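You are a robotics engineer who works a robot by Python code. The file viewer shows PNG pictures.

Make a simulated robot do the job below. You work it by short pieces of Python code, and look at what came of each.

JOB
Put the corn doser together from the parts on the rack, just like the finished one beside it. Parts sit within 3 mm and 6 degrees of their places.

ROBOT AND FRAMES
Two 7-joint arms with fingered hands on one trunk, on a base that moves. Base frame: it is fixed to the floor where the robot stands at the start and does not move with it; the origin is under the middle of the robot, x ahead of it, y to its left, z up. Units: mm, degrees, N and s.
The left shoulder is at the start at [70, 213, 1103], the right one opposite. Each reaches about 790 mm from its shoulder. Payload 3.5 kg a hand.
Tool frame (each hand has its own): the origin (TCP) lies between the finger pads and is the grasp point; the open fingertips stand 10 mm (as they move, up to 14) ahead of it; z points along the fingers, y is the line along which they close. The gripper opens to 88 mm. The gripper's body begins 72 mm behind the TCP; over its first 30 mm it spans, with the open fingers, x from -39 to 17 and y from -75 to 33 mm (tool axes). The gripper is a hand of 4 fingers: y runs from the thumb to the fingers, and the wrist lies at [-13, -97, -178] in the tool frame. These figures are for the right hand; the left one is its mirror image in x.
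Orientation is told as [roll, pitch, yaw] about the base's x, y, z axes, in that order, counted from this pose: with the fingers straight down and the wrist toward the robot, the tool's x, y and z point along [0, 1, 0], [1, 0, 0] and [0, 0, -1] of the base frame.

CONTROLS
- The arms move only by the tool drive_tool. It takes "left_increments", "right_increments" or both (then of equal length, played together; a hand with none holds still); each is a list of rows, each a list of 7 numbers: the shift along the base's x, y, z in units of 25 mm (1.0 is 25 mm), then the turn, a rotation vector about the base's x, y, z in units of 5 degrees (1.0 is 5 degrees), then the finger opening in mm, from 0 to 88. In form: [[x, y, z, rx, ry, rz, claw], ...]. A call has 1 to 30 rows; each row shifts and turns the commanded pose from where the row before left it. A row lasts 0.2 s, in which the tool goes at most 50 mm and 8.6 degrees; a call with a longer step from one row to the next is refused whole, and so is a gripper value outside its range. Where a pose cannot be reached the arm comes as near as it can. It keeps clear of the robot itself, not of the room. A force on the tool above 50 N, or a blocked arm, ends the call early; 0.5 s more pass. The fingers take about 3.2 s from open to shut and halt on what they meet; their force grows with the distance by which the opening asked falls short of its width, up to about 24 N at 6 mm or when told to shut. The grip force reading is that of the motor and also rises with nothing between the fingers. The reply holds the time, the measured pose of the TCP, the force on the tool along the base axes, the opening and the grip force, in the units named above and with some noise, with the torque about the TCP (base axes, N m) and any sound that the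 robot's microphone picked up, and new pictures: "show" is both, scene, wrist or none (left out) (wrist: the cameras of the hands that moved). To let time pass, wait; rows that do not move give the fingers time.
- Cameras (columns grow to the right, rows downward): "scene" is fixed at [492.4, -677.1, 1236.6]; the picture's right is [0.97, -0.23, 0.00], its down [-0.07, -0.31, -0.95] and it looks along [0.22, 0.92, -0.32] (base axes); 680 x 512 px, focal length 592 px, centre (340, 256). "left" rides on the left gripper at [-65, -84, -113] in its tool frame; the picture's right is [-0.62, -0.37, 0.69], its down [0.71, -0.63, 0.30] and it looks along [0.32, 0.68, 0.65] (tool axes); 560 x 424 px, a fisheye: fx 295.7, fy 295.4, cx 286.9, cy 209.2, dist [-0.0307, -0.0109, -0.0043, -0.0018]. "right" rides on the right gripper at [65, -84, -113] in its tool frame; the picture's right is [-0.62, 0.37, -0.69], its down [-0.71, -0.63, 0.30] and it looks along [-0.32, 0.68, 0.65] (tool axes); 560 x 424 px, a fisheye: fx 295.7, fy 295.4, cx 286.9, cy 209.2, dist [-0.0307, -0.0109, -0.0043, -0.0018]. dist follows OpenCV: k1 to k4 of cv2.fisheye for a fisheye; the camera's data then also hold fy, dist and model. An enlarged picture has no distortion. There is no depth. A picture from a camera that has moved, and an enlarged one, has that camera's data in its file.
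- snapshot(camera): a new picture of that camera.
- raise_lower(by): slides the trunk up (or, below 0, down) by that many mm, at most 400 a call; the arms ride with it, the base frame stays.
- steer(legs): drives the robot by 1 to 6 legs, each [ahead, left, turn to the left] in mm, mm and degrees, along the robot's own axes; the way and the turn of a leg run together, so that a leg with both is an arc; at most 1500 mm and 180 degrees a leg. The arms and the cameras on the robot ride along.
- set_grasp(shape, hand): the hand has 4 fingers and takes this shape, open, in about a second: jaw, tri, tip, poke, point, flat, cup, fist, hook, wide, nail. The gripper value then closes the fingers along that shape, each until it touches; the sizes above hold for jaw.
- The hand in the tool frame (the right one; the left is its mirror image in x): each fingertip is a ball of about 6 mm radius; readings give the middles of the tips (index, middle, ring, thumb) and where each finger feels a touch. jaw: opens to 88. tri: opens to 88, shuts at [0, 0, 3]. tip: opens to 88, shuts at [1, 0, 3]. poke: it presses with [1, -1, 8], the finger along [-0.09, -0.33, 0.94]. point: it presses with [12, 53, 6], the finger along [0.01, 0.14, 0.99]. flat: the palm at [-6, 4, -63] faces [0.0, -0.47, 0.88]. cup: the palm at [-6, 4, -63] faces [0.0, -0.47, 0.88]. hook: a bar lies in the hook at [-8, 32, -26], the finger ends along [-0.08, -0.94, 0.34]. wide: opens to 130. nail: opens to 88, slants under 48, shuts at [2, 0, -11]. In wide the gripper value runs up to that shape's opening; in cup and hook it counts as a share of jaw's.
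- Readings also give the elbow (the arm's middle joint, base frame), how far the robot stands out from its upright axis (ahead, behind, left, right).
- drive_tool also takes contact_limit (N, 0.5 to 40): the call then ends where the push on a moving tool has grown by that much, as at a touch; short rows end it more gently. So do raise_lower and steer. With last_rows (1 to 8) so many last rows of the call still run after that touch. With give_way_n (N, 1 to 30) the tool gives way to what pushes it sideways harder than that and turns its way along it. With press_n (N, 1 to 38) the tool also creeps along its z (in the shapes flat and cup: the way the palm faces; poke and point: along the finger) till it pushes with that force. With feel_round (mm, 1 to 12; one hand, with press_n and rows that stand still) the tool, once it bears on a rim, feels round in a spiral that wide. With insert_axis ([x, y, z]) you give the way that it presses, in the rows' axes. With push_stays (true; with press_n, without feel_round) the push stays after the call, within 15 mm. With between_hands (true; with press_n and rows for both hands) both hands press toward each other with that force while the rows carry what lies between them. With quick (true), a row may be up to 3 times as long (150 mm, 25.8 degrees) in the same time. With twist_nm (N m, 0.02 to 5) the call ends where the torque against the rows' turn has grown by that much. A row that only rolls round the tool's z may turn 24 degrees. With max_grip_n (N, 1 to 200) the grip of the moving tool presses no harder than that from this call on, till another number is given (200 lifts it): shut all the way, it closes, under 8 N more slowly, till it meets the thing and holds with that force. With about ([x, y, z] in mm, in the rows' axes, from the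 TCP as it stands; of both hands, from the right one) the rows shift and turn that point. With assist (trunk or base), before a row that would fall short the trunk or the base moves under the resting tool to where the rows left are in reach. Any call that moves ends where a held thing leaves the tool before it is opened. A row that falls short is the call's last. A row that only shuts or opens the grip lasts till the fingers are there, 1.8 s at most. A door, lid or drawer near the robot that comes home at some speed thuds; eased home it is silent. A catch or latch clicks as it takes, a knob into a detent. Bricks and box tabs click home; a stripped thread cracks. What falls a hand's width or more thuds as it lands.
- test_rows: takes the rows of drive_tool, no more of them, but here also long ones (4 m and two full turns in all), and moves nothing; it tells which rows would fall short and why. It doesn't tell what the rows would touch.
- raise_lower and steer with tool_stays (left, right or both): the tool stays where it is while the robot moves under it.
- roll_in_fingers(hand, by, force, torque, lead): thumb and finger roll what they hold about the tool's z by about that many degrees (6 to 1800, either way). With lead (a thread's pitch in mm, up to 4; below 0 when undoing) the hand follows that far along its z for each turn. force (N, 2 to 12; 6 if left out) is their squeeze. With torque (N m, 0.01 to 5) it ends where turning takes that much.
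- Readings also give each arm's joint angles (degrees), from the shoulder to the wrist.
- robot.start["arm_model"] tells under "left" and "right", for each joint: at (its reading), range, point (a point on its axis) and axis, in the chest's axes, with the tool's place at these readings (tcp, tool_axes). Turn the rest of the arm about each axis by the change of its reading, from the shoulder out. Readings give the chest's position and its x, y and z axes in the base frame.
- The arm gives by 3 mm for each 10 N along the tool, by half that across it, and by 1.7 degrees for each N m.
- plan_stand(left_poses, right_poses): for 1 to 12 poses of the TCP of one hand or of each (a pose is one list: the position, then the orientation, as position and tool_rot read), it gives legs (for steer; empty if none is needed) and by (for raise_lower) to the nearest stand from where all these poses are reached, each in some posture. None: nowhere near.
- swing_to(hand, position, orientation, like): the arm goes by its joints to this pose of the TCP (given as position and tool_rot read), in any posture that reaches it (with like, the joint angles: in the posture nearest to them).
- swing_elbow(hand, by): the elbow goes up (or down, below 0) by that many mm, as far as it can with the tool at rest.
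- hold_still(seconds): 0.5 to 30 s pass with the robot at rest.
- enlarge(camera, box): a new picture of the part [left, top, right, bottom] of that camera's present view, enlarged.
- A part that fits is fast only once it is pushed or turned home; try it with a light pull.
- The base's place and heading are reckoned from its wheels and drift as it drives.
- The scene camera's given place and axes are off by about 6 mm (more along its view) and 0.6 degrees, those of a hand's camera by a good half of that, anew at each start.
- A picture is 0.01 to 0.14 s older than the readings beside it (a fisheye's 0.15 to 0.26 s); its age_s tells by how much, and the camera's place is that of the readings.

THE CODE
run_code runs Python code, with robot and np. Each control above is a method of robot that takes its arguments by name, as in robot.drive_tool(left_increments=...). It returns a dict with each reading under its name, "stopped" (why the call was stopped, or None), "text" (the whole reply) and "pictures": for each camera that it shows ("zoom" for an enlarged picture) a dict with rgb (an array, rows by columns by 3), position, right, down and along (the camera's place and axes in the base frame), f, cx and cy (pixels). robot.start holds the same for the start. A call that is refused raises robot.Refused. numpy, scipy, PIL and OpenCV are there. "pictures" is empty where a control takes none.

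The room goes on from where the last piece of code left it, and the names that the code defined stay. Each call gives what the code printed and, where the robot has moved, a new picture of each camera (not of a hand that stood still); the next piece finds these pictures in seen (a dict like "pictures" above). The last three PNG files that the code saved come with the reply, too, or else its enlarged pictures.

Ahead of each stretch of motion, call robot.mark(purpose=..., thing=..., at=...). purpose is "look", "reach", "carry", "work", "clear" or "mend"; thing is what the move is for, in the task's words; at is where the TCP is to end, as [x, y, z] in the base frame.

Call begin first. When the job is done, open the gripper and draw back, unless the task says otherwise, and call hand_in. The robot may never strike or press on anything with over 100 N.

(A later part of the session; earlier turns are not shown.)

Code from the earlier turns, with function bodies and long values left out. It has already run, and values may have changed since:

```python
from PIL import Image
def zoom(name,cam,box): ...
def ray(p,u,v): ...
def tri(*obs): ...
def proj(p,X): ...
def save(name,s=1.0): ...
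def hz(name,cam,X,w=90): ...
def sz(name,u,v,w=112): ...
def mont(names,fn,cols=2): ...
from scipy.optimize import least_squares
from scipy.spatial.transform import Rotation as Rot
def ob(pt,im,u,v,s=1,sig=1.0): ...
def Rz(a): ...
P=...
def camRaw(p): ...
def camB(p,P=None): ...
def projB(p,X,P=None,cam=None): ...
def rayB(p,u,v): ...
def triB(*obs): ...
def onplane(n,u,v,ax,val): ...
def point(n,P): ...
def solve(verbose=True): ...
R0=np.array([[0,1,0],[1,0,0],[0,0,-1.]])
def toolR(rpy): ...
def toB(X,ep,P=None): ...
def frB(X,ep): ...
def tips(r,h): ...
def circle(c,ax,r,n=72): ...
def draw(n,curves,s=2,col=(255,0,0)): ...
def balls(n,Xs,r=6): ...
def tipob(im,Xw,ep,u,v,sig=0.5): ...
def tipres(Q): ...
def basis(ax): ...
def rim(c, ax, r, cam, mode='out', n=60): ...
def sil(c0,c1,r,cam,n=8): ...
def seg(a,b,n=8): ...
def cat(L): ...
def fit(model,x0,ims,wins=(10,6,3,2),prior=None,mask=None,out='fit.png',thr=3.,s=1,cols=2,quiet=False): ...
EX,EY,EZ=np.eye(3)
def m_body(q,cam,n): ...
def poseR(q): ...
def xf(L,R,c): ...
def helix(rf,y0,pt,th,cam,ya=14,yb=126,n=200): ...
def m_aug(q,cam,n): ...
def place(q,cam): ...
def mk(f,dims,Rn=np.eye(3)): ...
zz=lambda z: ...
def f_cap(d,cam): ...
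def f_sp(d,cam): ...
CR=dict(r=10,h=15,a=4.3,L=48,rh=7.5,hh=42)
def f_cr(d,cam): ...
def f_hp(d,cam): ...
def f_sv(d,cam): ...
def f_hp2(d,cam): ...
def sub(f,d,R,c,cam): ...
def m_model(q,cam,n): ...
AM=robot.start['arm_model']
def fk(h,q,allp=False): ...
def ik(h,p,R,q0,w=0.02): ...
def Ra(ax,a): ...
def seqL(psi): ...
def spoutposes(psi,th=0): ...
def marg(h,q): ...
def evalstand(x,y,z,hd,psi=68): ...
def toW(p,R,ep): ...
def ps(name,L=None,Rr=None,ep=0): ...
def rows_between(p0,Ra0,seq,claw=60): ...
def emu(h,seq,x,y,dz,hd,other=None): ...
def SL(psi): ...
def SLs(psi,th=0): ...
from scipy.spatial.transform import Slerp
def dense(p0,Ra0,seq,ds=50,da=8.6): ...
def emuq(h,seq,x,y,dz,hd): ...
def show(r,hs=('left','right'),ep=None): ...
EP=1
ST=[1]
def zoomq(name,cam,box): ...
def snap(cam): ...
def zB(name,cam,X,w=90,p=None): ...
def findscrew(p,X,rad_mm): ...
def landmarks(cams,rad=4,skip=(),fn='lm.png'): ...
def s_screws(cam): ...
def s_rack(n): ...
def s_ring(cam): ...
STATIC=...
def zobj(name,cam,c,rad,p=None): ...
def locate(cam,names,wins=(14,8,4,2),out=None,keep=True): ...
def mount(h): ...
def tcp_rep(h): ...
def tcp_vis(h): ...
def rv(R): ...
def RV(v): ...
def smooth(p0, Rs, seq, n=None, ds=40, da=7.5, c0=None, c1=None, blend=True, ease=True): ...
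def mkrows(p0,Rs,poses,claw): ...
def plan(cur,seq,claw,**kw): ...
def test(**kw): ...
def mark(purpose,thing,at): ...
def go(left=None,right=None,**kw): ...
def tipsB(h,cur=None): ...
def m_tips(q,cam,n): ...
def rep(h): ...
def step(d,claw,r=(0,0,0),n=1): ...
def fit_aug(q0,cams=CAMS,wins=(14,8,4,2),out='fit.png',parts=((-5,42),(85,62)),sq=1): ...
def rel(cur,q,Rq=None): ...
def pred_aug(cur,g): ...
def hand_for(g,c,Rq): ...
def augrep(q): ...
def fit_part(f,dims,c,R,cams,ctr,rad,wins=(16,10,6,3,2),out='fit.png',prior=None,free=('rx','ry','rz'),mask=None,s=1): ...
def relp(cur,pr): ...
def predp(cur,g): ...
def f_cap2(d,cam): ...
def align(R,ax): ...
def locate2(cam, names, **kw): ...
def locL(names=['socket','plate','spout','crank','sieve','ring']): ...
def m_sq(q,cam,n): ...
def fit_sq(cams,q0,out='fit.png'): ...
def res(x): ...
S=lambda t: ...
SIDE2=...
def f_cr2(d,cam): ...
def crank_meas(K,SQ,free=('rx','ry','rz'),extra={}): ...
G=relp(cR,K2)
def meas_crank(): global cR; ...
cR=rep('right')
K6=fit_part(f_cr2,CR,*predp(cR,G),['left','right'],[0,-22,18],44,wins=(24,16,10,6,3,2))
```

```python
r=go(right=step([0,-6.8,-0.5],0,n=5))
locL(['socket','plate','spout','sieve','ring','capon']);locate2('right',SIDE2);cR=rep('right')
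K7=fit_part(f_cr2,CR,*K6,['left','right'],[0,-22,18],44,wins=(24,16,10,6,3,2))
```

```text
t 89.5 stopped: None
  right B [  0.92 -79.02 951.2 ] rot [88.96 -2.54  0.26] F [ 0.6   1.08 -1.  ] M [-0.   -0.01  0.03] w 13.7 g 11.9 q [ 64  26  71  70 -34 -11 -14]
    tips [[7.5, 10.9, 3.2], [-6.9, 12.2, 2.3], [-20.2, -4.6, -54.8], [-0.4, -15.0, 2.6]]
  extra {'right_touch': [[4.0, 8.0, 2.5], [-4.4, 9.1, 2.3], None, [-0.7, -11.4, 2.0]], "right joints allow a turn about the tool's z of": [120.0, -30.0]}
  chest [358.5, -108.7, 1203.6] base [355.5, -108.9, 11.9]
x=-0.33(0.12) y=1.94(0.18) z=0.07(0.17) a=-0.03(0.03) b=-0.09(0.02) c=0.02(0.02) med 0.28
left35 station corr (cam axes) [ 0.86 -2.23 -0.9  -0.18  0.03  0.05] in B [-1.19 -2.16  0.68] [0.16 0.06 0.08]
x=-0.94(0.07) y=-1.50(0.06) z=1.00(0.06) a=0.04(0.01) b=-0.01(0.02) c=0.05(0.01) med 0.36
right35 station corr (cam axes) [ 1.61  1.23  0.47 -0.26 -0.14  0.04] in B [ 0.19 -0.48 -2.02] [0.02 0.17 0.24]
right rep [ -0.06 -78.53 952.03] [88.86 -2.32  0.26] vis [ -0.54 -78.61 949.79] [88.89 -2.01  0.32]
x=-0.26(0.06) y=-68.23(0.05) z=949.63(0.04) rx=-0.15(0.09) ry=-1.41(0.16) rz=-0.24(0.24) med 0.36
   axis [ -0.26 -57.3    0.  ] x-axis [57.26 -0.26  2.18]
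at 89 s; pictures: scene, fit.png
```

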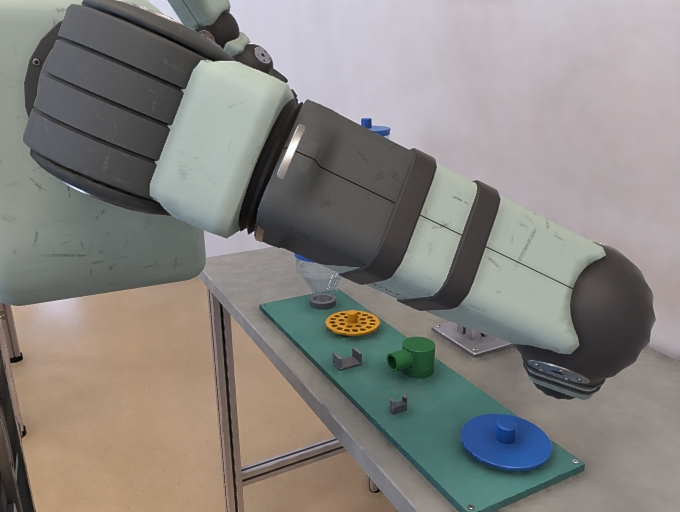

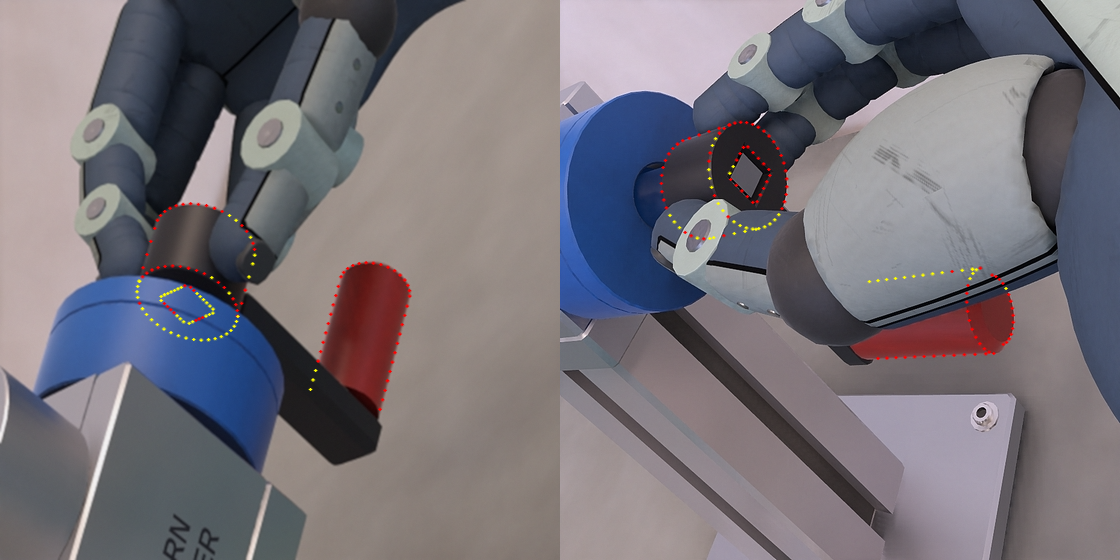

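```python
r=go(right=step([0.4,-2.2,-0.3],0,r=(0,1.0,0),n=2))
Fy=(Rz(P['B1'][2]).T@r['right_wrist_force'])[1]
if Fy>1.5:
    mark('clear','crank',[-80,-340,965])
    r=go(right=step([0,0,0],36))
    r=robot.set_grasp(shape='tri',hand='left');last=r;ST[0]+=1;show(r,['left'])
    locL(['socket','plate','spout','sieve','ring','capon']);locate2('right',SIDE2);cR=rep('right');cL=rep('left')
    K8=fit_part(f_cr2,CR,*K6,['left','right'],[0,-22,18],44,wins=(24,16,10,6,3,2))
    sl=Slerp([0,1],Rot.from_matrix([cR[1],R0]));S=lambda t:sl(t).as_matrix()
    seqR=[([0,-115,955],S(0)),([-10,-170,962],S(.2)),([-80,-340,965],S(1))]
    for psi in(60,64,68,72):
        a,b=spoutposes(psi)
        sl2=Slerp([0,1],Rot.from_matrix([cL[1],a]));S2=lambda t:sl2(t).as_matrix()
        seqL_=[([-165,80,985],S2(.45)),([-150,-40,915],S2(.9)),([-150,-57,875],S2(1))]
        rl=plan(cL,seqL_,62,n=20);rr=plan(cR,seqR,36,n=20)
        print(psi,end=' ');test(left=rl+step([0,0,-34],62)+step([0,0,40],62),right=rr+step([0,0,0],36,n=2))
```

```text
t 90.1 stopped: None
  right B [  0.91 -79.43 950.9 ] rot [88.79 -1.51 -0.44] F [0.77 4.86 1.1 ] M [0.01 0.03 0.03] w 12.7 g 11.7 q [ 65  27  71  70 -33 -10 -13]
    tips [[7.5, 10.9, 3.2], [-6.9, 12.4, 4.0], [-20.2, -4.6, -54.8], [-0.4, -15.0, 2.6]]
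  extra {'right_touch': [[4.7, 8.3, 3.4], [-5.0, 8.6, 2.9], None, [0.2, -10.8, 2.5]], "right joints allow a turn about the tool's z of": [110.0, -30.0]}
  chest [358.0, -108.2, 1203.6] base [355.5, -108.9, 11.9]
t 91.8 stopped: None
  right B [  0.48 -82.63 950.9 ] rot [88.79 -1.51 -0.59] F [-0.63 -0.04  0.4 ] M [ 0.    0.04 -0.01] w 36.1 g 0.1 q [ 65  27  71  71 -33 -10 -13]
    tips [[6.8, 24.3, 3.3], [-6.5, 23.7, 2.3], [-19.8, -6.3, -47.4], [-1.8, -25.3, 1.9]]
  extra {'left_mean force': [0.02, 0.05, 0.12], 'right_mean force': [-0.27, 0.96, 0.31], "right joints allow a turn about the tool's z of": [110.0, -30.0]}
  chest [358.4, -109.2, 1203.6] base [355.6, -109.0, 11.9]
t 92.7 stopped: None
  left B [-191.78  188.97 1037.8 ] rot [ -0.3   -0.22 -40.24] F [-0.02  0.32  0.1 ] M [0.   0.01 0.04] w 86.2 g 0.1 q [168  25 -31 133 -22 -12 -68]
    tips [[-6.7, 49.2, 2.2], [6.4, 50.1, 3.2], [20.9, -5.8, -44.6], [0.8, -49.8, 1.0]]
  chest [358.4, -109.1, 1203.6] base [355.5, -108.9, 11.9]
x=-0.30(0.12) y=-0.25(0.18) z=0.03(0.17) a=0.01(0.03) b=-0.02(0.02) c=-0.00(0.02) med 0.27
left38 station corr (cam axes) [ 0.61 -2.   -0.71 -0.18  0.05  0.03] in B [-0.89 -1.91  0.65] [0.14 0.08 0.09]
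x=0.24(0.06) y=-0.00(0.06) z=0.07(0.06) a=-0.02(0.01) b=-0.12(0.02) c=0.03(0.01) med 0.32
right38 station corr (cam axes) [ 1.57  1.43  0.33 -0.32 -0.1   0.14] in B [-0.09 -0.49 -2.09] [0.04 0.28 0.21]
right rep [  0.49 -82.78 951.61] [88.69 -1.54 -0.49] vis [ -0.35 -82.88 949.16] [88.73 -1.15 -0.55]
left rep [-191.79  191.11 1037.49] [ -0.36  -0.26 -40.06] vis [-192.83  189.62 1038.  ] [ -0.25  -0.13 -39.97]
x=0.23(0.05) y=-68.89(0.04) z=949.13(0.04) rx=0.01(0.08) ry=0.83(0.19) rz=0.27(0.29) med 0.35
   axis [  0.24 -57.3   -0.15] x-axis [57.3   0.24 -0.06]
60 test {'left': 22, 'right': 22} {'left hand would fall short': "row 10 (row 10: the arm would meet the robot's body; short by 6.0 mm and 2.0 degrees; another posture of the arm reaches the last pose; with assist the robot looks for a place from which the rows are in reach)"}
64 test {'left': 22, 'right': 22} {'left hand would fall short': "row 10 (row 10: the arm would meet the robot's body; short by 14.0 mm and 5.0 degrees; another posture of the arm reaches the last pose; with assist the robot looks for a place from which the rows are in reach)"}
68 test {'left': 22, 'right': 22} {'left hand would fall short': "row 10 (row 10: the arm would meet the robot's body; short by 17.0 mm and 6.0 degrees; another posture of the arm reaches the last pose; with assist the robot looks for a place from which the rows are in reach)"}
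72 test {'left': 22, 'right': 22} {'left hand would fall short': "row 10 (row 10: the arm would meet the robot's body; short by 16.0 mm and 6.0 degrees; another posture of the arm reaches the last pose; with assist the robot looks for a place from which the rows are in reach)"}
at 93 s; pictures: scene, right, fit.png
```

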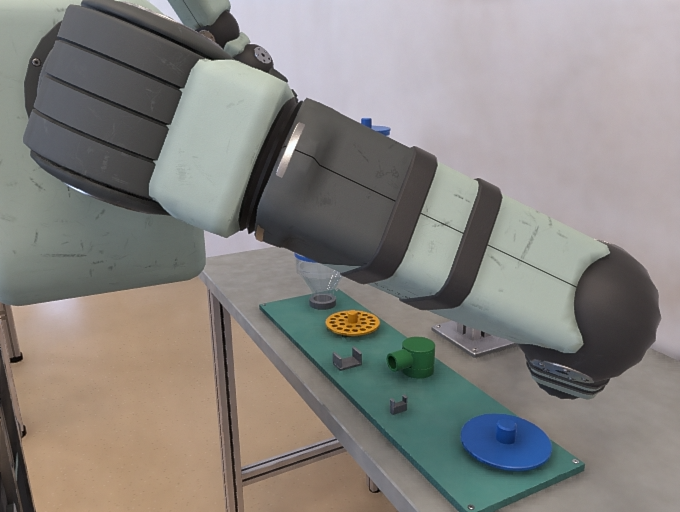

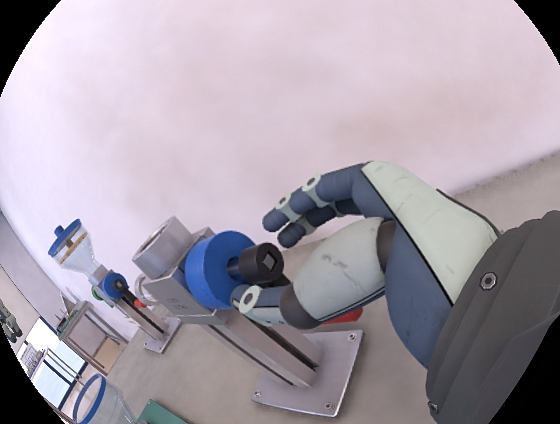

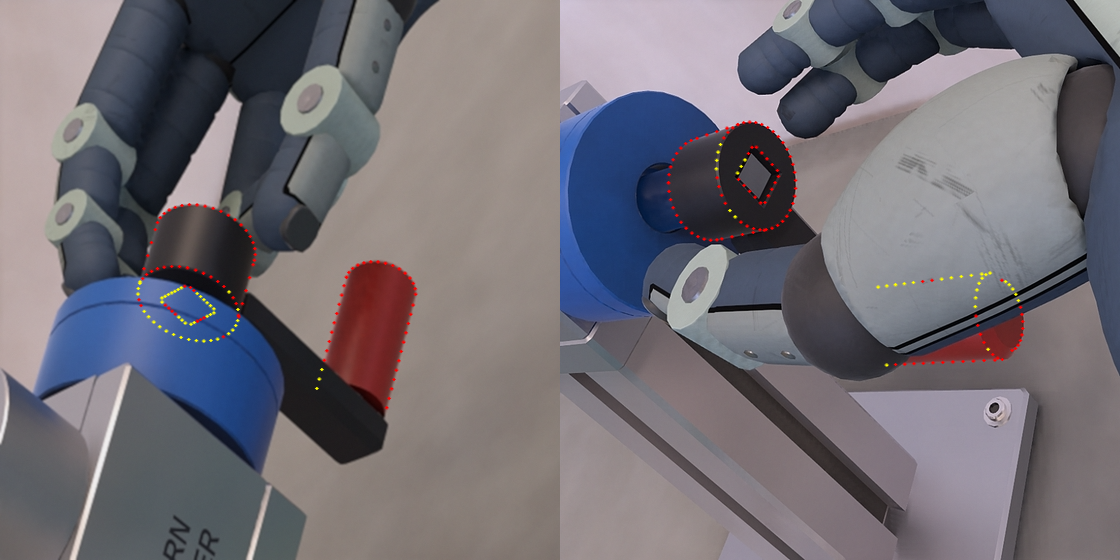

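```python
a,b=spoutposes(68)
sl2=Slerp([0,1],Rot.from_matrix([cL[1],a]));S2=lambda t:sl2(t).as_matrix()
V={'A':[([-170,105,965],S2(.25)),([-155,20,905],S2(.6)),([-150,-45,880],S2(.93)),([-150,-57,872],S2(1))],
'B':[([-150,105,975],S2(.35)),([-135,20,910],S2(.7)),([-148,-45,880],S2(.97)),([-150,-57,872],S2(1))],
'C':[([-170,100,960],S2(.15)),([-155,10,895],S2(.5)),([-150,-45,880],S2(.9)),([-150,-57,872],S2(1))]}
for k,s in V.items():
    rl=plan(cL,s,62,n=20);rr=plan(cR,seqR,36,n=20)
    print(k,end=' ');test(left=rl+step([0,0,-31],62)+step([0,0,40],62),right=rr+step([0,0,0],36,n=2))
```

```text
A test {'left': 22, 'right': 22} {'left hand would fall short': "row 10 (row 10: the arm would meet the robot's body; short by 16.0 mm and 6.0 degrees; another posture of the arm reaches the last pose; with assist the robot looks for a place from which the rows are in reach)"}
B test {'left': 22, 'right': 22} {'left hand would fall short': "row 11 (row 11: the arm would meet the robot's body; short by 15.0 mm and 5.0 degrees; another posture of the arm reaches the last pose; with assist the robot looks for a place from which the rows are in reach)"}
C test {'left': 22, 'right': 22} {'left hand would fall short': "row 10 (row 10: the arm would meet the robot's body; short by 7.0 mm and 2.0 degrees; another posture of the arm reaches the last pose; with assist the robot looks for a place from which the rows are in reach)"}
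at 93 s; pictures: scene
```

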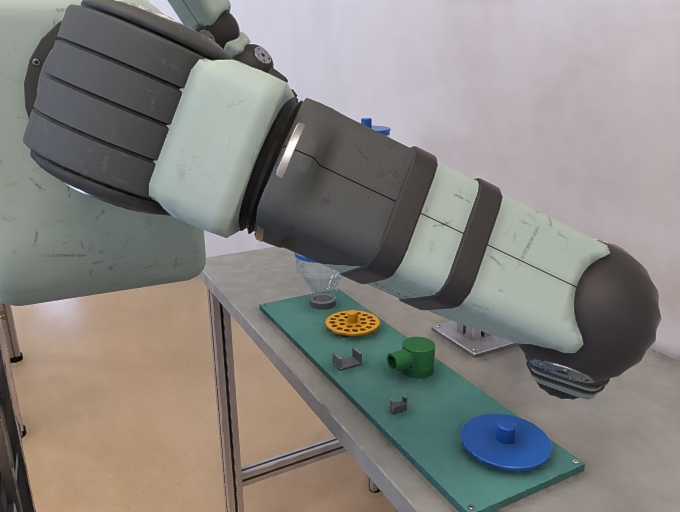

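```python
def chestB():
    return toB(last['chest position'],EP),Rz(P['B%d'%EP][2]).T@np.array(last['chest axes']).T
def fkB(h,q):
    c,Rc=chestB();p,R,pts=fk(h,q,True);return c+Rc@p,Rc@R,[c+Rc@x for x in pts]
def ikB(h,p,R,q0,w=.02):
    c,Rc=chestB();return ik(h,Rc.T@(np.array(p,float)-c),Rc.T@R,np.array(q0,float),w)
q0=np.array(last['left_joint angles']);print(fkB('left',q0)[0])
for like in ([110,-15,48,88,80,-15,78],[110,-20,40,88,70,-15,78]):
    q1,e=ikB('left',[-150,-57,878],a,like);print(q1,e,ikB('left',[-150,-57,841],a,q1))
q1,e=ikB('left',[-150,-57,878],a,[110,-15,48,88,80,-15,78])
for t in np.linspace(0,1,11):
    p,R,pts=fkB('left',q0+t*(q1-q0));print(round(t,1),np.round(p),np.round(rv(R@R0.T)),'cam',np.round(p+R@[-65,-84,-113]),'elbow',np.round(pts[3]))
```

```text
[-194.65  190.23 1038.1 ]
[106.39 -22.28  44.    82.8   78.4  -18.42  79.67] 0.013092367737768411 (array([ 99.04, -23.  ,  42.02,  77.24,  78.8 , -14.34,  78.71]), np.float64(0.017490169309856182))
[107.28 -23.    42.77  83.3   76.75 -19.57  80.37] 0.015094267152076154 (array([ 99.04, -23.  ,  42.02,  77.24,  78.8 , -14.34,  78.71]), np.float64(0.019204104944013443))
0.0 [-195.  190. 1038.] [ -0.  -0. -40.] cam [-301.  195. 1151.] elbow [-428.  260. 1454.]
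0.1 [-183.  207. 1022.] [  2.  11. -30.] cam [-268.  182. 1149.] elbow [-398.  233. 1455.]
0.2 [-166.  214. 1010.] [  6.  18. -19.] cam [-230.  161. 1140.] elbow [-367.  205. 1450.]
0.3 [-144.  210.  999.] [10. 22. -7.] cam [-191.  132. 1125.] elbow [-339.  177. 1439.]
0.4 [-122.  193.  987.] [13. 23.  5.] cam [-153.   97. 1104.] elbow [-313.  147. 1422.]
0.5 [-103.  165.  971.] [15. 21. 16.] cam [-121.   56. 1080.] elbow [-291.  118. 1401.]
0.6 [-90. 126. 952.] [15. 17. 27.] cam [ -97.   10. 1055.] elbow [-273.   89. 1376.]
0.7 [-87.  81. 931.] [13. 13. 38.] cam [ -83.  -37. 1032.] elbow [-261.   61. 1348.]
0.8 [-96.  33. 910.] [ 9.  8. 49.] cam [ -82.  -83. 1013.] elbow [-254.   33. 1318.]
0.9 [-117.  -14.  892.] [ 5.  4. 60.] cam [ -92. -124.  999.] elbow [-254.    7. 1288.]
1.0 [-150.  -57.  878.] [-0.  0. 72.] cam [-114. -157.  991.] elbow [-258.  -18. 1259.]
at 93 s; pictures: none, as the robot has not moved
```

```python
ok=[]
for f1,f2,f3 in [(.1,.35,.8),(.1,.4,.85),(.15,.45,.9),(.2,.4,.8),(.05,.3,.75),(.25,.42,.85),(.3,.45,.8)]:
  for n in(19,21):
    s=[([-175,100,960],S2(f1)),([-158,10,893],S2(f2)),([-150,-48,878],S2(f3)),([-150,-57,872],S2(1))]
    rl=plan(cL,s,62,n=n);rr=plan(cR,seqR,36,n=n)
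    r=robot.test_rows(left_increments=rl+step([0,0,-31],62)+step([0,0,40],62),right_increments=rr+step([0,0,0],36,n=2))
    e=[v[:95] for k,v in r.items() if 'short' in k];A=np.array(rl);print(f1,f2,f3,n,e,'max',np.linalg.norm(A[:,:3],axis=1).max()*25,np.linalg.norm(A[:,3:6],axis=1).max()*5)
    if not e: ok.append((rl,rr))
```

```text
0.1 0.35 0.8 19 [] max 38.681759944051045 7.252829989509591
0.1 0.35 0.8 21 [] max 34.609995739414096 6.489374201140153
0.1 0.4 0.85 19 [] max 38.681759944051045 7.252829989509591
0.1 0.4 0.85 21 [] max 34.609995739414096 6.4893742011401745
0.15 0.45 0.9 19 [] max 36.92539194861876 6.9235109903660295
0.15 0.45 0.9 21 [] max 33.03850858560625 6.194720359801181
0.2 0.4 0.8 19 [] max 35.169023953186425 6.5941919912224805
0.2 0.4 0.8 21 [] max 31.467021431798358 5.900066518462222
0.05 0.3 0.75 19 [] max 40.43812793948332 7.582148988653135
0.05 0.3 0.75 21 [] max 36.181482893221926 6.78402804247913
0.25 0.42 0.85 19 [] max 35.831077899976044 6.718327106245522
0.25 0.42 0.85 21 [] max 32.059385489452296 6.01113477927233
0.3 0.45 0.8 19 ["row 8 (row 8: the arm would meet the robot's body; short by 11.0 mm and 2.0 degrees; another po"] max 36.533625098149 6.850054705902947
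0.3 0.45 0.8 21 ["row 10 (row 10: the arm would meet the robot's body; short by 31.0 mm and 5.0 degrees; another "] max 32.68798035097544 6.128996315807907
at 93 s; pictures: scene
```

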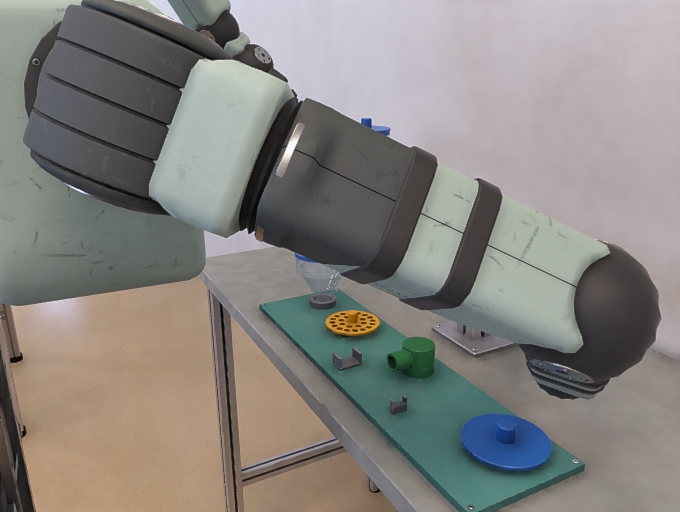

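```python
s=[([-175,100,960],S2(.15)),([-158,10,893],S2(.42)),([-150,-48,880],S2(.85)),([-150,-57,872],S2(1))]
rl=plan(cL,s,62,n=21);rr=plan(cR,seqR,36,n=21)
mark('reach','green spout',[-150,-57,841])
if test(left=rl,right=rr):
    r=go(rl,rr)
    STATIC['crankon']=(lambda cam:sub(f_cr,CR,K8[1],K8[0],cam),[0,-85,925],42)
    locate2('left',['spout','sieve','plate','ring','hopper'],out='a.png');cL=rep('left')
    T=tipsB('left');print(T)
    for c in('scene','left'): zobj('t_'+c,c,[-150,-57,860],50)
    mont([draw('t_'+c,balls('t_'+c,T[[0,1,3]]),1) for c in('scene','left')],'b.png')
```

```text
test {'left': 21, 'right': 21} ok
t 98.0 stopped: None
  left B [-149.57  -55.08  871.3 ] rot [ 0.17  0.13 71.66] F [ 0.38 -0.51 -0.6 ] M [ 0.04 -0.    0.04] w 59.4 g 0.1 q [106 -22  43  84  77 -18  80]
    tips [[-7.0, 37.1, 3.6], [7.0, 37.5, 2.9], [20.9, -6.0, -45.7], [0.3, -36.5, 1.4]]
  right B [ -76.9  -339.17  966.5 ] rot [ 0.2  -0.3   0.36] F [-0.08 -0.29  0.4 ] M [ 0.01 -0.02 -0.01] w 36.4 g 0.1 q [124  45  43 114  42  20 -32]
    tips [[6.8, 24.3, 3.3], [-6.5, 23.7, 2.3], [-21.2, -5.4, -46.6], [-1.8, -25.3, 1.9]]
  extra {"left joints allow a turn about the tool's z of": [270.0, -10.0], "right joints allow a turn about the tool's z of": [240.0, -230.0]}
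  chest [359.8, -110.7, 1204.0] base [355.5, -109.0, 11.9]
x=1.31(0.14) y=0.91(0.05) z=-0.33(0.13) a=-0.23(0.02) b=-0.08(0.04) c=0.00(0.02) med 0.25
left39 station corr (cam axes) [ 0.27 -0.6  -1.48 -0.11 -0.18  0.07] in B [ 0.8  -1.03  0.96] [0.1  0.18 0.09]
left rep [-150.07  -57.28  870.65] [ 0.01  0.26 71.61] vis [-149.76  -58.18  871.89] [ 0.21  0.35 71.69]
[[-131.48  -25.16  868.15]
 [-144.64  -20.38  868.94]
 [-171.18  -57.29  917.74]
 [-161.52  -92.74  870.59]]
at 98 s; pictures: scene, right, left, a.png, b.png
```

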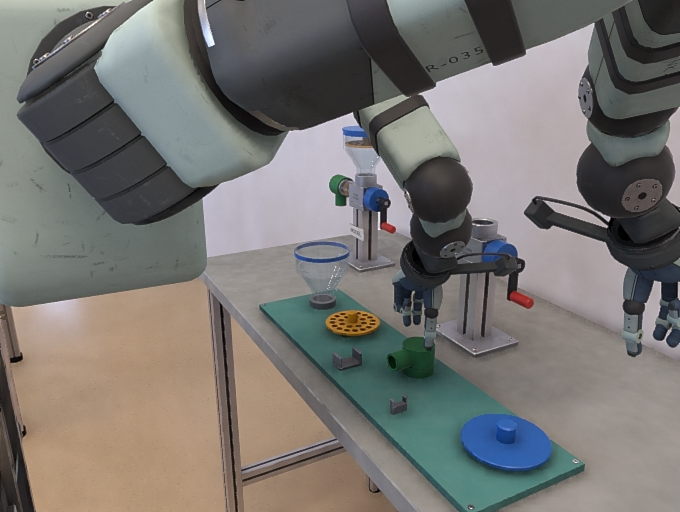

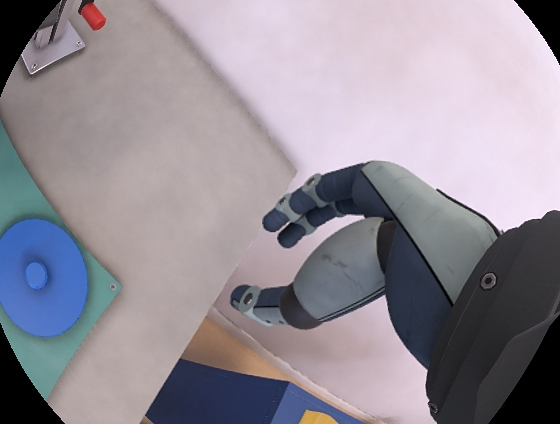

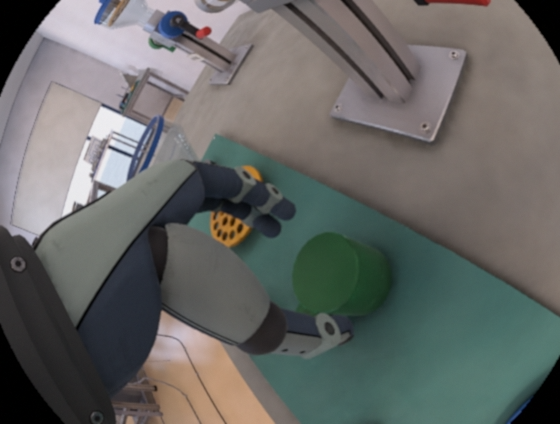

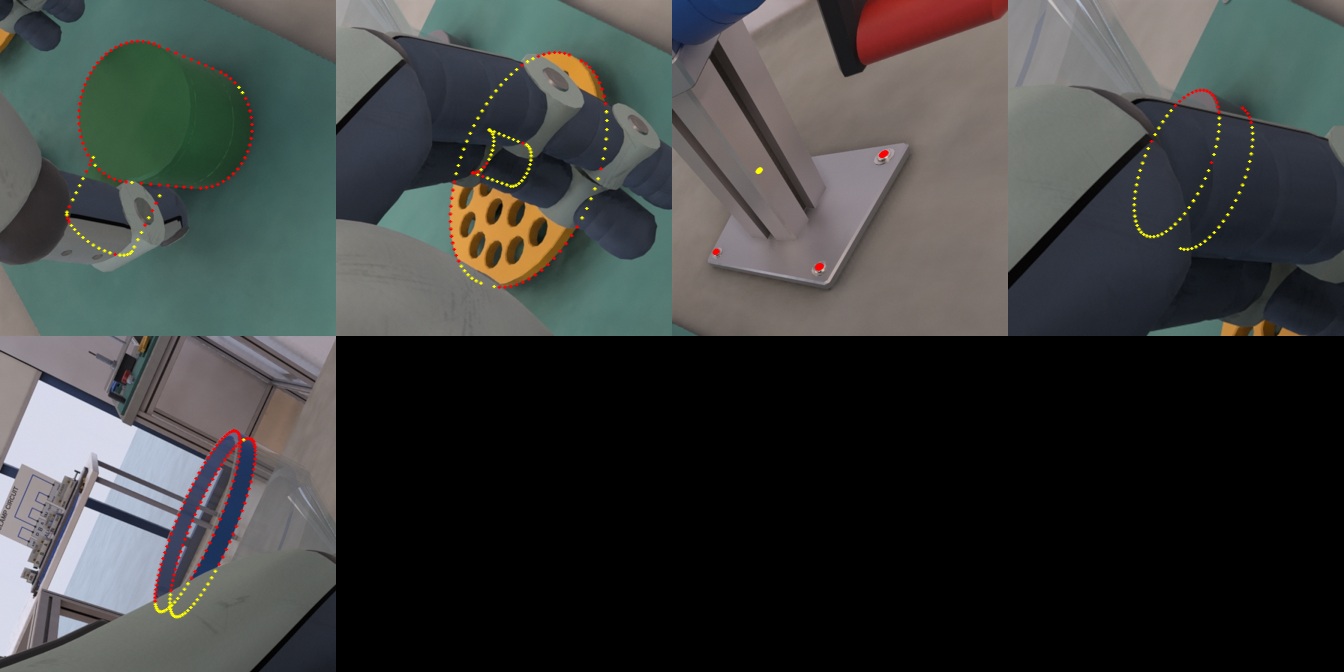

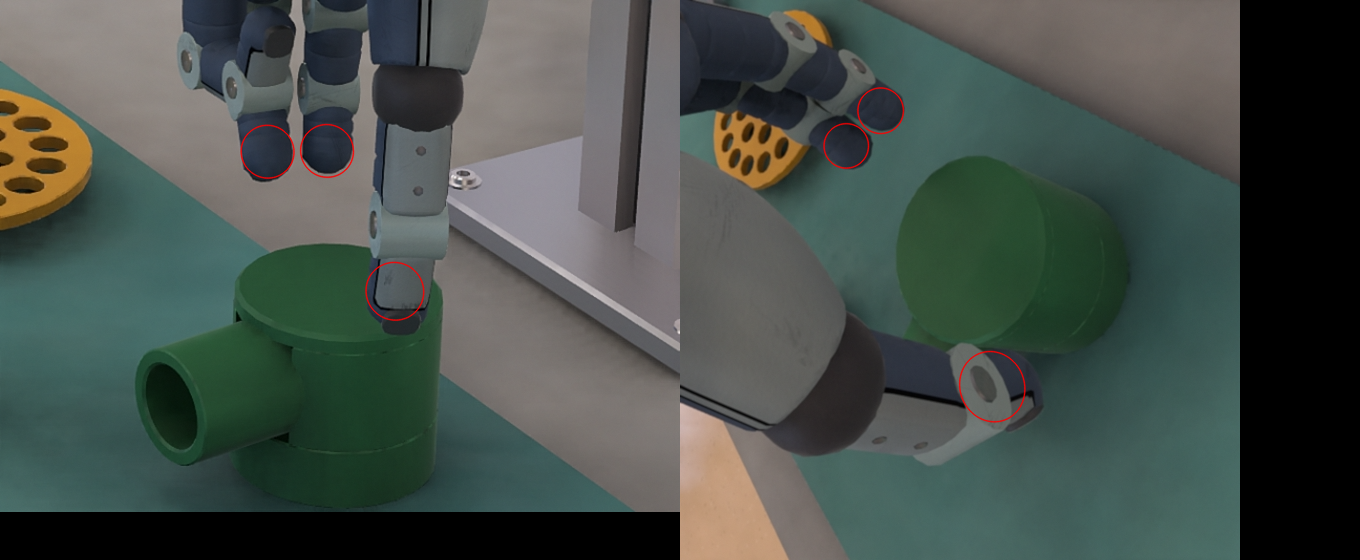

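```python
HOP=np.vstack([circle([-165,215,z],EZ,r_,48) for z,r_ in[(914,48),(895,48),(876,48),(855,33)]])
def segd(a,b,X):
    d=b-a;t=np.clip((X-a)@d/(d@d),0,1);return np.linalg.norm(X-a-t[:,None]*d,axis=1).min()
def clear(q,X=HOP):
    p,R,pts=fkB('left',q);w=pts[5];e=pts[3];hb=w+R@np.array([0,.605,.796])*70
    return dict(fore=round(segd(e,w,X)),hand=round(segd(w,hb,X)),palm=round(segd(hb,p+R@[5,0,-60],X)),cam=round(segd(hb,p+R@[-65,-84,-113],X)))
qn=np.array(last['left_joint angles'])
for psi,th in[(68,0),(75,0),(80,0),(68,-8),(75,-8),(60,-15),(68,-15),(60,-20),(55,-25)]:
    a_,b_=spoutposes(psi,th);qa,ea=ikB('left',[-150,-57,843],a_,qn)
    print(psi,th,'pick',np.round(qa).astype(int),'%.1f'%ea)
    for y in(145,118):
        qb,eb=ikB('left',[0,y,950],b_,[65,50,65,50,-55,-35,0]);print('      ',y,np.round(qb).astype(int),'%.1f'%eb,'wrist',np.round(fkB('left',qb)[2][5]),'elbow',np.round(fkB('left',qb)[2][3]),clear(qb))
p,R,pts=fkB('left',qn);zobj('arm','scene',pts[5],130);Image.fromarray(draw('arm',balls('arm',[pts[5],pts[4],pts[6]],40),2)).save('a.png')
```

```text
68 0 pick [100 -23  42  79  78 -15  80] 0.0
       145 [ 43  37 109  33 -50 -65 -11] 0.1 wrist [-85. 323. 902.] elbow [-326.  270. 1025.] {'fore': 51, 'hand': 79, 'palm': 82, 'cam': 64}
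       118 [ 45  37  99  36 -57 -57  -7] 0.0 wrist [-85. 296. 902.] elbow [-322.  268. 1027.] {'fore': 35, 'hand': 64, 'palm': 74, 'cam': 57}
75 0 pick [ 98 -23  43  73  82 -18  80] 0.0
       145 [ 46  41  95  38 -56 -55   0] 0.0 wrist [-90. 323. 913.] elbow [-327.  286. 1039.] {'fore': 60, 'hand': 76, 'palm': 79, 'cam': 70}
       118 [ 50  41  84  42 -61 -46   2] 0.0 wrist [-90. 296. 913.] elbow [-320.  286. 1046.] {'fore': 44, 'hand': 60, 'palm': 71, 'cam': 62}
80 0 pick [ 96 -23  44  69  84 -20  81] 0.5
       145 [ 50  44  85  42 -58 -48   6] 0.0 wrist [-93. 323. 921.] elbow [-326.  298. 1053.] {'fore': 67, 'hand': 75, 'palm': 78, 'cam': 73}
       118 [ 54  44  75  47 -60 -40   5] 0.0 wrist [-93. 296. 921.] elbow [-319.  300. 1063.] {'fore': 50, 'hand': 59, 'palm': 70, 'cam': 66}
68 -8 pick [ 96 -23  43  68  84 -19  66] 2.0
       145 [ 51  44  81  41 -63 -46  -5] 0.0 wrist [-94. 323. 925.] elbow [-323.  298. 1055.] {'fore': 69, 'hand': 75, 'palm': 79, 'cam': 68}
       118 [ 56  44  71  47 -64 -37  -7] 0.0 wrist [-94. 296. 925.] elbow [-317.  300. 1067.] {'fore': 53, 'hand': 59, 'palm': 70, 'cam': 62}
75 -8 pick [ 96 -23  42  65  84 -23  69] 5.0
       145 [ 58  48  70  48 -60 -39  -1] 0.0 wrist [-97. 323. 937.] elbow [-322.  314. 1080.] {'fore': 78, 'hand': 76, 'palm': 80, 'cam': 75}
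       118 [ 61  48  64  55 -59 -33  -5] 0.0 wrist [-97. 296. 937.] elbow [-316.  315. 1090.] {'fore': 60, 'hand': 60, 'palm': 71, 'cam': 68}
60 -15 pick [ 96 -23  43  67  84 -19  54] 7.6
       145 [ 55  46  71  45 -66 -37 -14] 0.0 wrist [-101.  320.  931.] elbow [-322.  307. 1069.] {'fore': 71, 'hand': 72, 'palm': 76, 'cam': 62}
       118 [ 59  46  65  52 -65 -31 -18] 0.0 wrist [-101.  293.  931.] elbow [-316.  309. 1080.] {'fore': 53, 'hand': 55, 'palm': 68, 'cam': 58}
68 -15 pick [ 95 -23  41  64  84 -24  58] 11.0
       145 [ 63  50  62  54 -60 -33 -12] 0.0 wrist [-103.  320.  945.] elbow [-322.  324. 1097.] {'fore': 79, 'hand': 75, 'palm': 78, 'cam': 73}
       118 [ 66  50  59  60 -58 -28 -16] 0.0 wrist [-103.  293.  945.] elbow [-316.  324. 1105.] {'fore': 60, 'hand': 59, 'palm': 70, 'cam': 67}
60 -20 pick [ 95 -23  41  64  84 -22  49] 15.5
       145 [ 63  51  60  56 -63 -29 -21] 0.0 wrist [-108.  316.  944.] elbow [-323.  326. 1099.] {'fore': 74, 'hand': 70, 'palm': 75, 'cam': 65}
       118 [ 66  50  58  62 -60 -25 -26] 0.0 wrist [-108.  289.  944.] elbow [-317.  325. 1106.] {'fore': 54, 'hand': 54, 'palm': 67, 'cam': 61}
55 -25 pick [ 95 -23  41  64  84 -21  42] 22.1
       145 [ 66  52  57  61 -62 -25 -30] 0.0 wrist [-116.  311.  947.] elbow [-325.  333. 1108.] {'fore': 69, 'hand': 64, 'palm': 71, 'cam': 61}
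       118 [ 68  52  56  67 -60 -21 -35] 0.0 wrist [-116.  284.  947.] elbow [-320.  331. 1113.] {'fore': 49, 'hand': 49, 'palm': 64, 'cam': 58}
at 98 s; pictures: a.png
```

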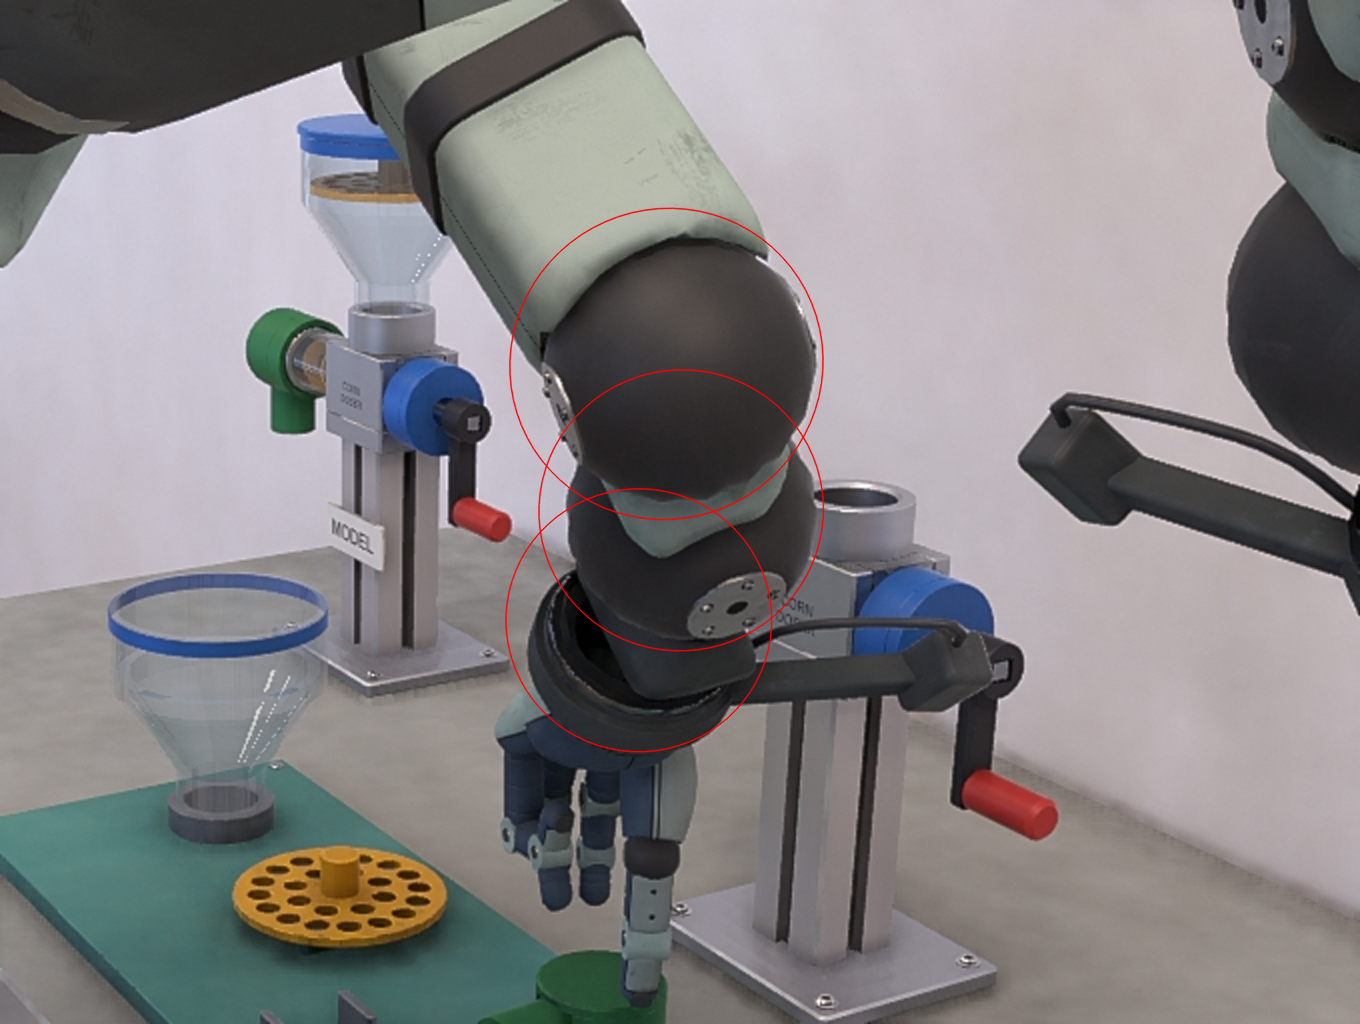

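```python
def clear(q,X=HOP):
    p,R,pts=fkB('left',q);w=pts[5];e=pts[3];hb=w+R@np.array([0,.605,.796])*70
    return dict(fore=round(segd(e,pts[4],X)-42),link=round(segd(pts[4],w,X)-36),hand=round(segd(w,hb,X)-40),palm=round(segd(hb,p+R@[5,0,-60],X)-35),cam=round(segd(hb,p+R@[-65,-84,-113],X)-20))
def ikj(h,p,R,q0,j,val):
    c,Rc=chestB();p=Rc.T@(np.array(p,float)-c);R=Rc.T@R;rg=np.array(AM[h]['range'])
    def res(q):
        pp,RR=fk(h,q);return np.r_[pp-p,rv(RR@R.T)*3,.3*(q[j]-val)]
    s=least_squares(res,np.clip(q0,rg[:,0]+1,rg[:,1]-1),bounds=(rg[:,0],rg[:,1]));return s.x,np.linalg.norm(s.fun[:6])
for psi in(68,74,78):
    a_,b_=spoutposes(psi);q=np.array([50,40,90,40,-57,-50,0.])
    for j1 in(35,45,55,65,75,85,95,105):
        q,e=ikj('left',[0,117,950],b_,q,0,j1);pts=fkB('left',q)[2]
        print(psi,np.round(q).astype(int),'%.1f'%e,'elbow',np.round(pts[3]),'j5',np.round(pts[4]),clear(q))
```

```text
68 [ 35  43 131  55  -3 -59 -51] 0.0 elbow [-353.  299. 1025.] j5 [-153.  301.  927.] {'fore': -1, 'link': 5, 'hand': 24, 'palm': 39, 'cam': 36}
68 [ 45  35  97  33 -61 -57  -3] 0.0 elbow [-319.  260. 1025.] j5 [-153.  290.  878.] {'fore': -18, 'link': -8, 'hand': 24, 'palm': 39, 'cam': 36}
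68 [ 45  33  97  29 -64 -57   1] 0.4 elbow [-315.  251. 1022.] j5 [-152.  289.  875.] {'fore': -20, 'link': -8, 'hand': 24, 'palm': 39, 'cam': 37}
68 [ 45  33  96  29 -64 -57   1] 0.8 elbow [-316.  252. 1023.] j5 [-152.  290.  875.] {'fore': -19, 'link': -8, 'hand': 23, 'palm': 39, 'cam': 37}
68 [ 46  34  95  30 -65 -56   1] 1.2 elbow [-316.  254. 1024.] j5 [-152.  291.  876.] {'fore': -18, 'link': -7, 'hand': 23, 'palm': 38, 'cam': 37}
68 [ 46  34  94  30 -65 -55   1] 1.7 elbow [-316.  255. 1024.] j5 [-153.  292.  876.] {'fore': -17, 'link': -6, 'hand': 23, 'palm': 38, 'cam': 37}
68 [ 46  34  93  31 -65 -54   2] 2.2 elbow [-316.  257. 1026.] j5 [-153.  293.  877.] {'fore': -16, 'link': -5, 'hand': 22, 'palm': 38, 'cam': 37}
68 [ 46  35  92  31 -66 -53   2] 2.8 elbow [-316.  259. 1027.] j5 [-153.  294.  878.] {'fore': -15, 'link': -4, 'hand': 22, 'palm': 38, 'cam': 38}
74 [ 35  45 129  59  -3 -54 -45] 0.0 elbow [-359.  310. 1032.] j5 [-157.  304.  935.] {'fore': 4, 'link': 8, 'hand': 20, 'palm': 36, 'cam': 42}
74 [ 45  45  99  51 -42 -51 -15] 0.0 elbow [-336.  302. 1045.] j5 [-162.  299.  906.] {'fore': -6, 'link': 1, 'hand': 20, 'palm': 36, 'cam': 42}
74 [ 50  37  80  34 -69 -44   9] 0.3 elbow [-314.  270. 1039.] j5 [-156.  306.  885.] {'fore': -3, 'link': 8, 'hand': 20, 'palm': 36, 'cam': 42}
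74 [ 51  38  78  34 -69 -43  10] 1.0 elbow [-313.  271. 1040.] j5 [-156.  307.  885.] {'fore': -2, 'link': 8, 'hand': 19, 'palm': 36, 'cam': 42}
74 [ 51  38  76  34 -70 -41  10] 1.8 elbow [-313.  272. 1042.] j5 [-157.  309.  886.] {'fore': -1, 'link': 10, 'hand': 18, 'palm': 35, 'cam': 42}
74 [ 52  38  73  34 -71 -40  11] 2.6 elbow [-312.  273. 1044.] j5 [-157.  311.  887.] {'fore': 1, 'link': 11, 'hand': 18, 'palm': 35, 'cam': 42}
74 [ 53  38  71  34 -73 -38  12] 3.6 elbow [-310.  273. 1046.] j5 [-157.  313.  888.] {'fore': 3, 'link': 12, 'hand': 17, 'palm': 34, 'cam': 42}
74 [ 54  38  67  34 -74 -35  13] 4.6 elbow [-309.  274. 1048.] j5 [-157.  316.  890.] {'fore': 5, 'link': 14, 'hand': 16, 'palm': 33, 'cam': 42}
78 [ 35  47 128  61  -2 -51 -43] 0.0 elbow [-362.  316. 1037.] j5 [-159.  306.  942.] {'fore': 10, 'link': 12, 'hand': 18, 'palm': 35, 'cam': 44}
78 [ 45  48 101  57 -35 -49 -18] 0.0 elbow [-342.  315. 1053.] j5 [-164.  302.  919.] {'fore': -3, 'link': 3, 'hand': 18, 'palm': 35, 'cam': 44}
78 [ 54  38  67  35 -73 -36  16] 0.1 elbow [-309.  276. 1050.] j5 [-156.  317.  892.] {'fore': 7, 'link': 16, 'hand': 18, 'palm': 35, 'cam': 44}
78 [ 55  38  64  35 -74 -34  17] 0.9 elbow [-307.  276. 1052.] j5 [-156.  319.  894.] {'fore': 9, 'link': 17, 'hand': 18, 'palm': 34, 'cam': 44}
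78 [ 56  38  61  35 -75 -31  18] 1.8 elbow [-306.  276. 1055.] j5 [-156.  322.  895.] {'fore': 11, 'link': 17, 'hand': 17, 'palm': 34, 'cam': 44}
78 [ 57  38  57  34 -77 -28  19] 2.8 elbow [-304.  276. 1057.] j5 [-156.  324.  897.] {'fore': 13, 'link': 18, 'hand': 16, 'palm': 33, 'cam': 44}
78 [ 58  38  52  34 -78 -25  21] 3.9 elbow [-302.  276. 1060.] j5 [-155.  328.  900.] {'fore': 16, 'link': 18, 'hand': 15, 'palm': 33, 'cam': 44}
78 [ 60  37  47  34 -80 -21  22] 5.1 elbow [-299.  275. 1063.] j5 [-154.  332.  903.] {'fore': 20, 'link': 19, 'hand': 14, 'palm': 32, 'cam': 44}
at 98 s; pictures: none, as the robot has not moved
```

```python
_chestB=chestB
def scan(psi,shift,y=117,j3s=(-10,10,30,50,70,90,110)):
    global chestB
    chestB=lambda:(_chestB()[0]+np.array(shift,float),_chestB()[1])
    a_,b_=spoutposes(psi);q=np.array([100,40,0,50,-60,0,0.]);print('psi',psi,'shift',shift)
    for j3 in j3s:
        q,e=ikj('left',[0,y,950],b_,q,2,j3);pts=fkB('left',q)[2]
        print('  ',np.round(q).astype(int),'%.1f'%e,'elbow',np.round(pts[3]),clear(q))
    chestB=_chestB
scan(68,[0,0,0]);scan(76,[0,0,0]);scan(76,[0,0,-80]);scan(72,[0,100,0]);scan(72,[10,100,-40])
```

```text
psi 68 shift [0, 0, 0]
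   [ 57  35  48  29 -84 -18  17] 15.2 elbow [-301.  265. 1050.] {'fore': 14, 'link': 13, 'hand': 8, 'palm': 28, 'cam': 36}
   [ 55  34  53  26 -84 -21  18] 13.9 elbow [-304.  260. 1043.] {'fore': 10, 'link': 14, 'hand': 9, 'palm': 28, 'cam': 35}
   [ 53  33  58  23 -84 -25  19] 12.7 elbow [-306.  254. 1035.] {'fore': 5, 'link': 14, 'hand': 10, 'palm': 28, 'cam': 35}
   [ 49  34  77  27 -76 -42  11] 8.0 elbow [-311.  255. 1030.] {'fore': -7, 'link': 6, 'hand': 15, 'palm': 32, 'cam': 36}
   [ 47  34  88  29 -69 -51   5] 4.0 elbow [-315.  255. 1026.] {'fore': -14, 'link': -3, 'hand': 19, 'palm': 36, 'cam': 36}
   [ 45  34  95  30 -65 -56   1] 1.0 elbow [-316.  254. 1023.] {'fore': -19, 'link': -7, 'hand': 23, 'palm': 38, 'cam': 36}
   [ 46  22 110   8 -69 -73   8] 0.0 elbow [-297.  198. 1013.] {'fore': -38, 'link': -22, 'hand': 24, 'palm': 39, 'cam': 36}
psi 76 shift [0, 0, 0]
   [ 62  36  36  32 -84 -11  24] 9.2 elbow [-294.  271. 1066.] {'fore': 26, 'link': 17, 'hand': 12, 'palm': 30, 'cam': 42}
   [ 60  35  41  28 -84 -14  25] 7.5 elbow [-297.  267. 1058.] {'fore': 22, 'link': 18, 'hand': 12, 'palm': 31, 'cam': 42}
   [ 57  34  46  24 -84 -18  27] 5.8 elbow [-301.  260. 1047.] {'fore': 17, 'link': 18, 'hand': 13, 'palm': 31, 'cam': 42}
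   [ 54  34  58  23 -82 -28  25] 3.5 elbow [-305.  256. 1038.] {'fore': 8, 'link': 19, 'hand': 15, 'palm': 33, 'cam': 42}
   [ 51  34  71  26 -76 -39  19] 0.3 elbow [-308.  258. 1035.] {'fore': 0, 'link': 14, 'hand': 19, 'palm': 35, 'cam': 43}
   [ 47  24  90   7 -78 -57  26] 0.0 elbow [-302.  208. 1012.] {'fore': -29, 'link': -4, 'hand': 19, 'palm': 36, 'cam': 43}
   [ 47  20 102   2 -75 -69  23] 1.4 elbow [-295.  189. 1013.] {'fore': -41, 'link': -17, 'hand': 20, 'palm': 36, 'cam': 43}
psi 76 shift [0, 0, -80]
   [ 84  41  20  56 -84  -7  19] 2.9 elbow [-277.  298. 1075.] {'fore': 35, 'link': 23, 'hand': 17, 'palm': 34, 'cam': 43}
   [ 83  41  22  55 -84  -8  19] 1.2 elbow [-278.  298. 1071.] {'fore': 34, 'link': 24, 'hand': 18, 'palm': 35, 'cam': 43}
   [ 81  44  30  56 -80 -14  17] 0.0 elbow [-285.  306. 1066.] {'fore': 31, 'link': 25, 'hand': 19, 'palm': 36, 'cam': 43}
   [ 76  51  50  63 -66 -26   7] 0.0 elbow [-307.  328. 1057.] {'fore': 22, 'link': 22, 'hand': 19, 'palm': 36, 'cam': 43}
   [ 68  56  70  69 -51 -34  -4] 0.0 elbow [-328.  342. 1043.] {'fore': 14, 'link': 16, 'hand': 19, 'palm': 36, 'cam': 43}
   [ 58  58  90  72 -36 -39 -14] 0.0 elbow [-346.  350. 1028.] {'fore': 8, 'link': 12, 'hand': 19, 'palm': 36, 'cam': 43}
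   [ 47  58 110  75 -20 -42 -25] 0.0 elbow [-361.  352. 1009.] {'fore': 7, 'link': 11, 'hand': 19, 'palm': 36, 'cam': 43}
psi 72 shift [0, 100, 0]
   [ 68  25  23  40 -84   5  14] 3.3 elbow [-263.  325. 1077.] {'fore': 48, 'link': 25, 'hand': 20, 'palm': 36, 'cam': 41}
   [ 67  25  25  39 -84   4  14] 1.6 elbow [-266.  325. 1072.] {'fore': 46, 'link': 26, 'hand': 20, 'palm': 37, 'cam': 41}
   [ 65  26  30  38 -83   0  13] 0.0 elbow [-269.  327. 1067.] {'fore': 44, 'link': 27, 'hand': 21, 'palm': 37, 'cam': 40}
   [ 62  32  50  47 -73 -16   3] 0.0 elbow [-280.  347. 1065.] {'fore': 34, 'link': 27, 'hand': 21, 'palm': 37, 'cam': 40}
   [ 57  37  70  55 -59 -28 -10] 0.0 elbow [-298.  368. 1058.] {'fore': 21, 'link': 21, 'hand': 21, 'palm': 37, 'cam': 40}
   [ 49  40  90  62 -42 -36 -24] 0.0 elbow [-318.  382. 1045.] {'fore': 14, 'link': 17, 'hand': 21, 'palm': 37, 'cam': 40}
   [ 41  41 110  66 -23 -40 -39] 0.0 elbow [-337.  387. 1029.] {'fore': 13, 'link': 16, 'hand': 21, 'palm': 37, 'cam': 40}
psi 72 shift [10, 100, -40]
   [ 80  29  19  60 -84   5   5] 2.1 elbow [-241.  346. 1091.] {'fore': 52, 'link': 26, 'hand': 20, 'palm': 37, 'cam': 41}
   [ 79  30  20  60 -84   4   5] 0.8 elbow [-242.  347. 1088.] {'fore': 52, 'link': 27, 'hand': 21, 'palm': 37, 'cam': 40}
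   [ 77  33  30  62 -79  -3   2] 0.0 elbow [-251.  361. 1083.] {'fore': 47, 'link': 27, 'hand': 21, 'palm': 37, 'cam': 40}
   [ 71  40  50  68 -66 -16  -7] 0.0 elbow [-272.  386. 1069.] {'fore': 35, 'link': 27, 'hand': 21, 'palm': 37, 'cam': 40}
   [ 63  45  70  72 -52 -24 -17] 0.0 elbow [-294.  404. 1052.] {'fore': 26, 'link': 24, 'hand': 21, 'palm': 37, 'cam': 40}
   [ 53  48  90  76 -37 -30 -28] 0.0 elbow [-316.  413. 1031.] {'fore': 22, 'link': 21, 'hand': 21, 'palm': 37, 'cam': 40}
   [ 42  47 110  78 -21 -33 -38] 0.0 elbow [-335.  413. 1009.] {'fore': 20, 'link': 20, 'hand': 21, 'palm': 37, 'cam': 40}
at 98 s; pictures: none, as the robot has not moved
```

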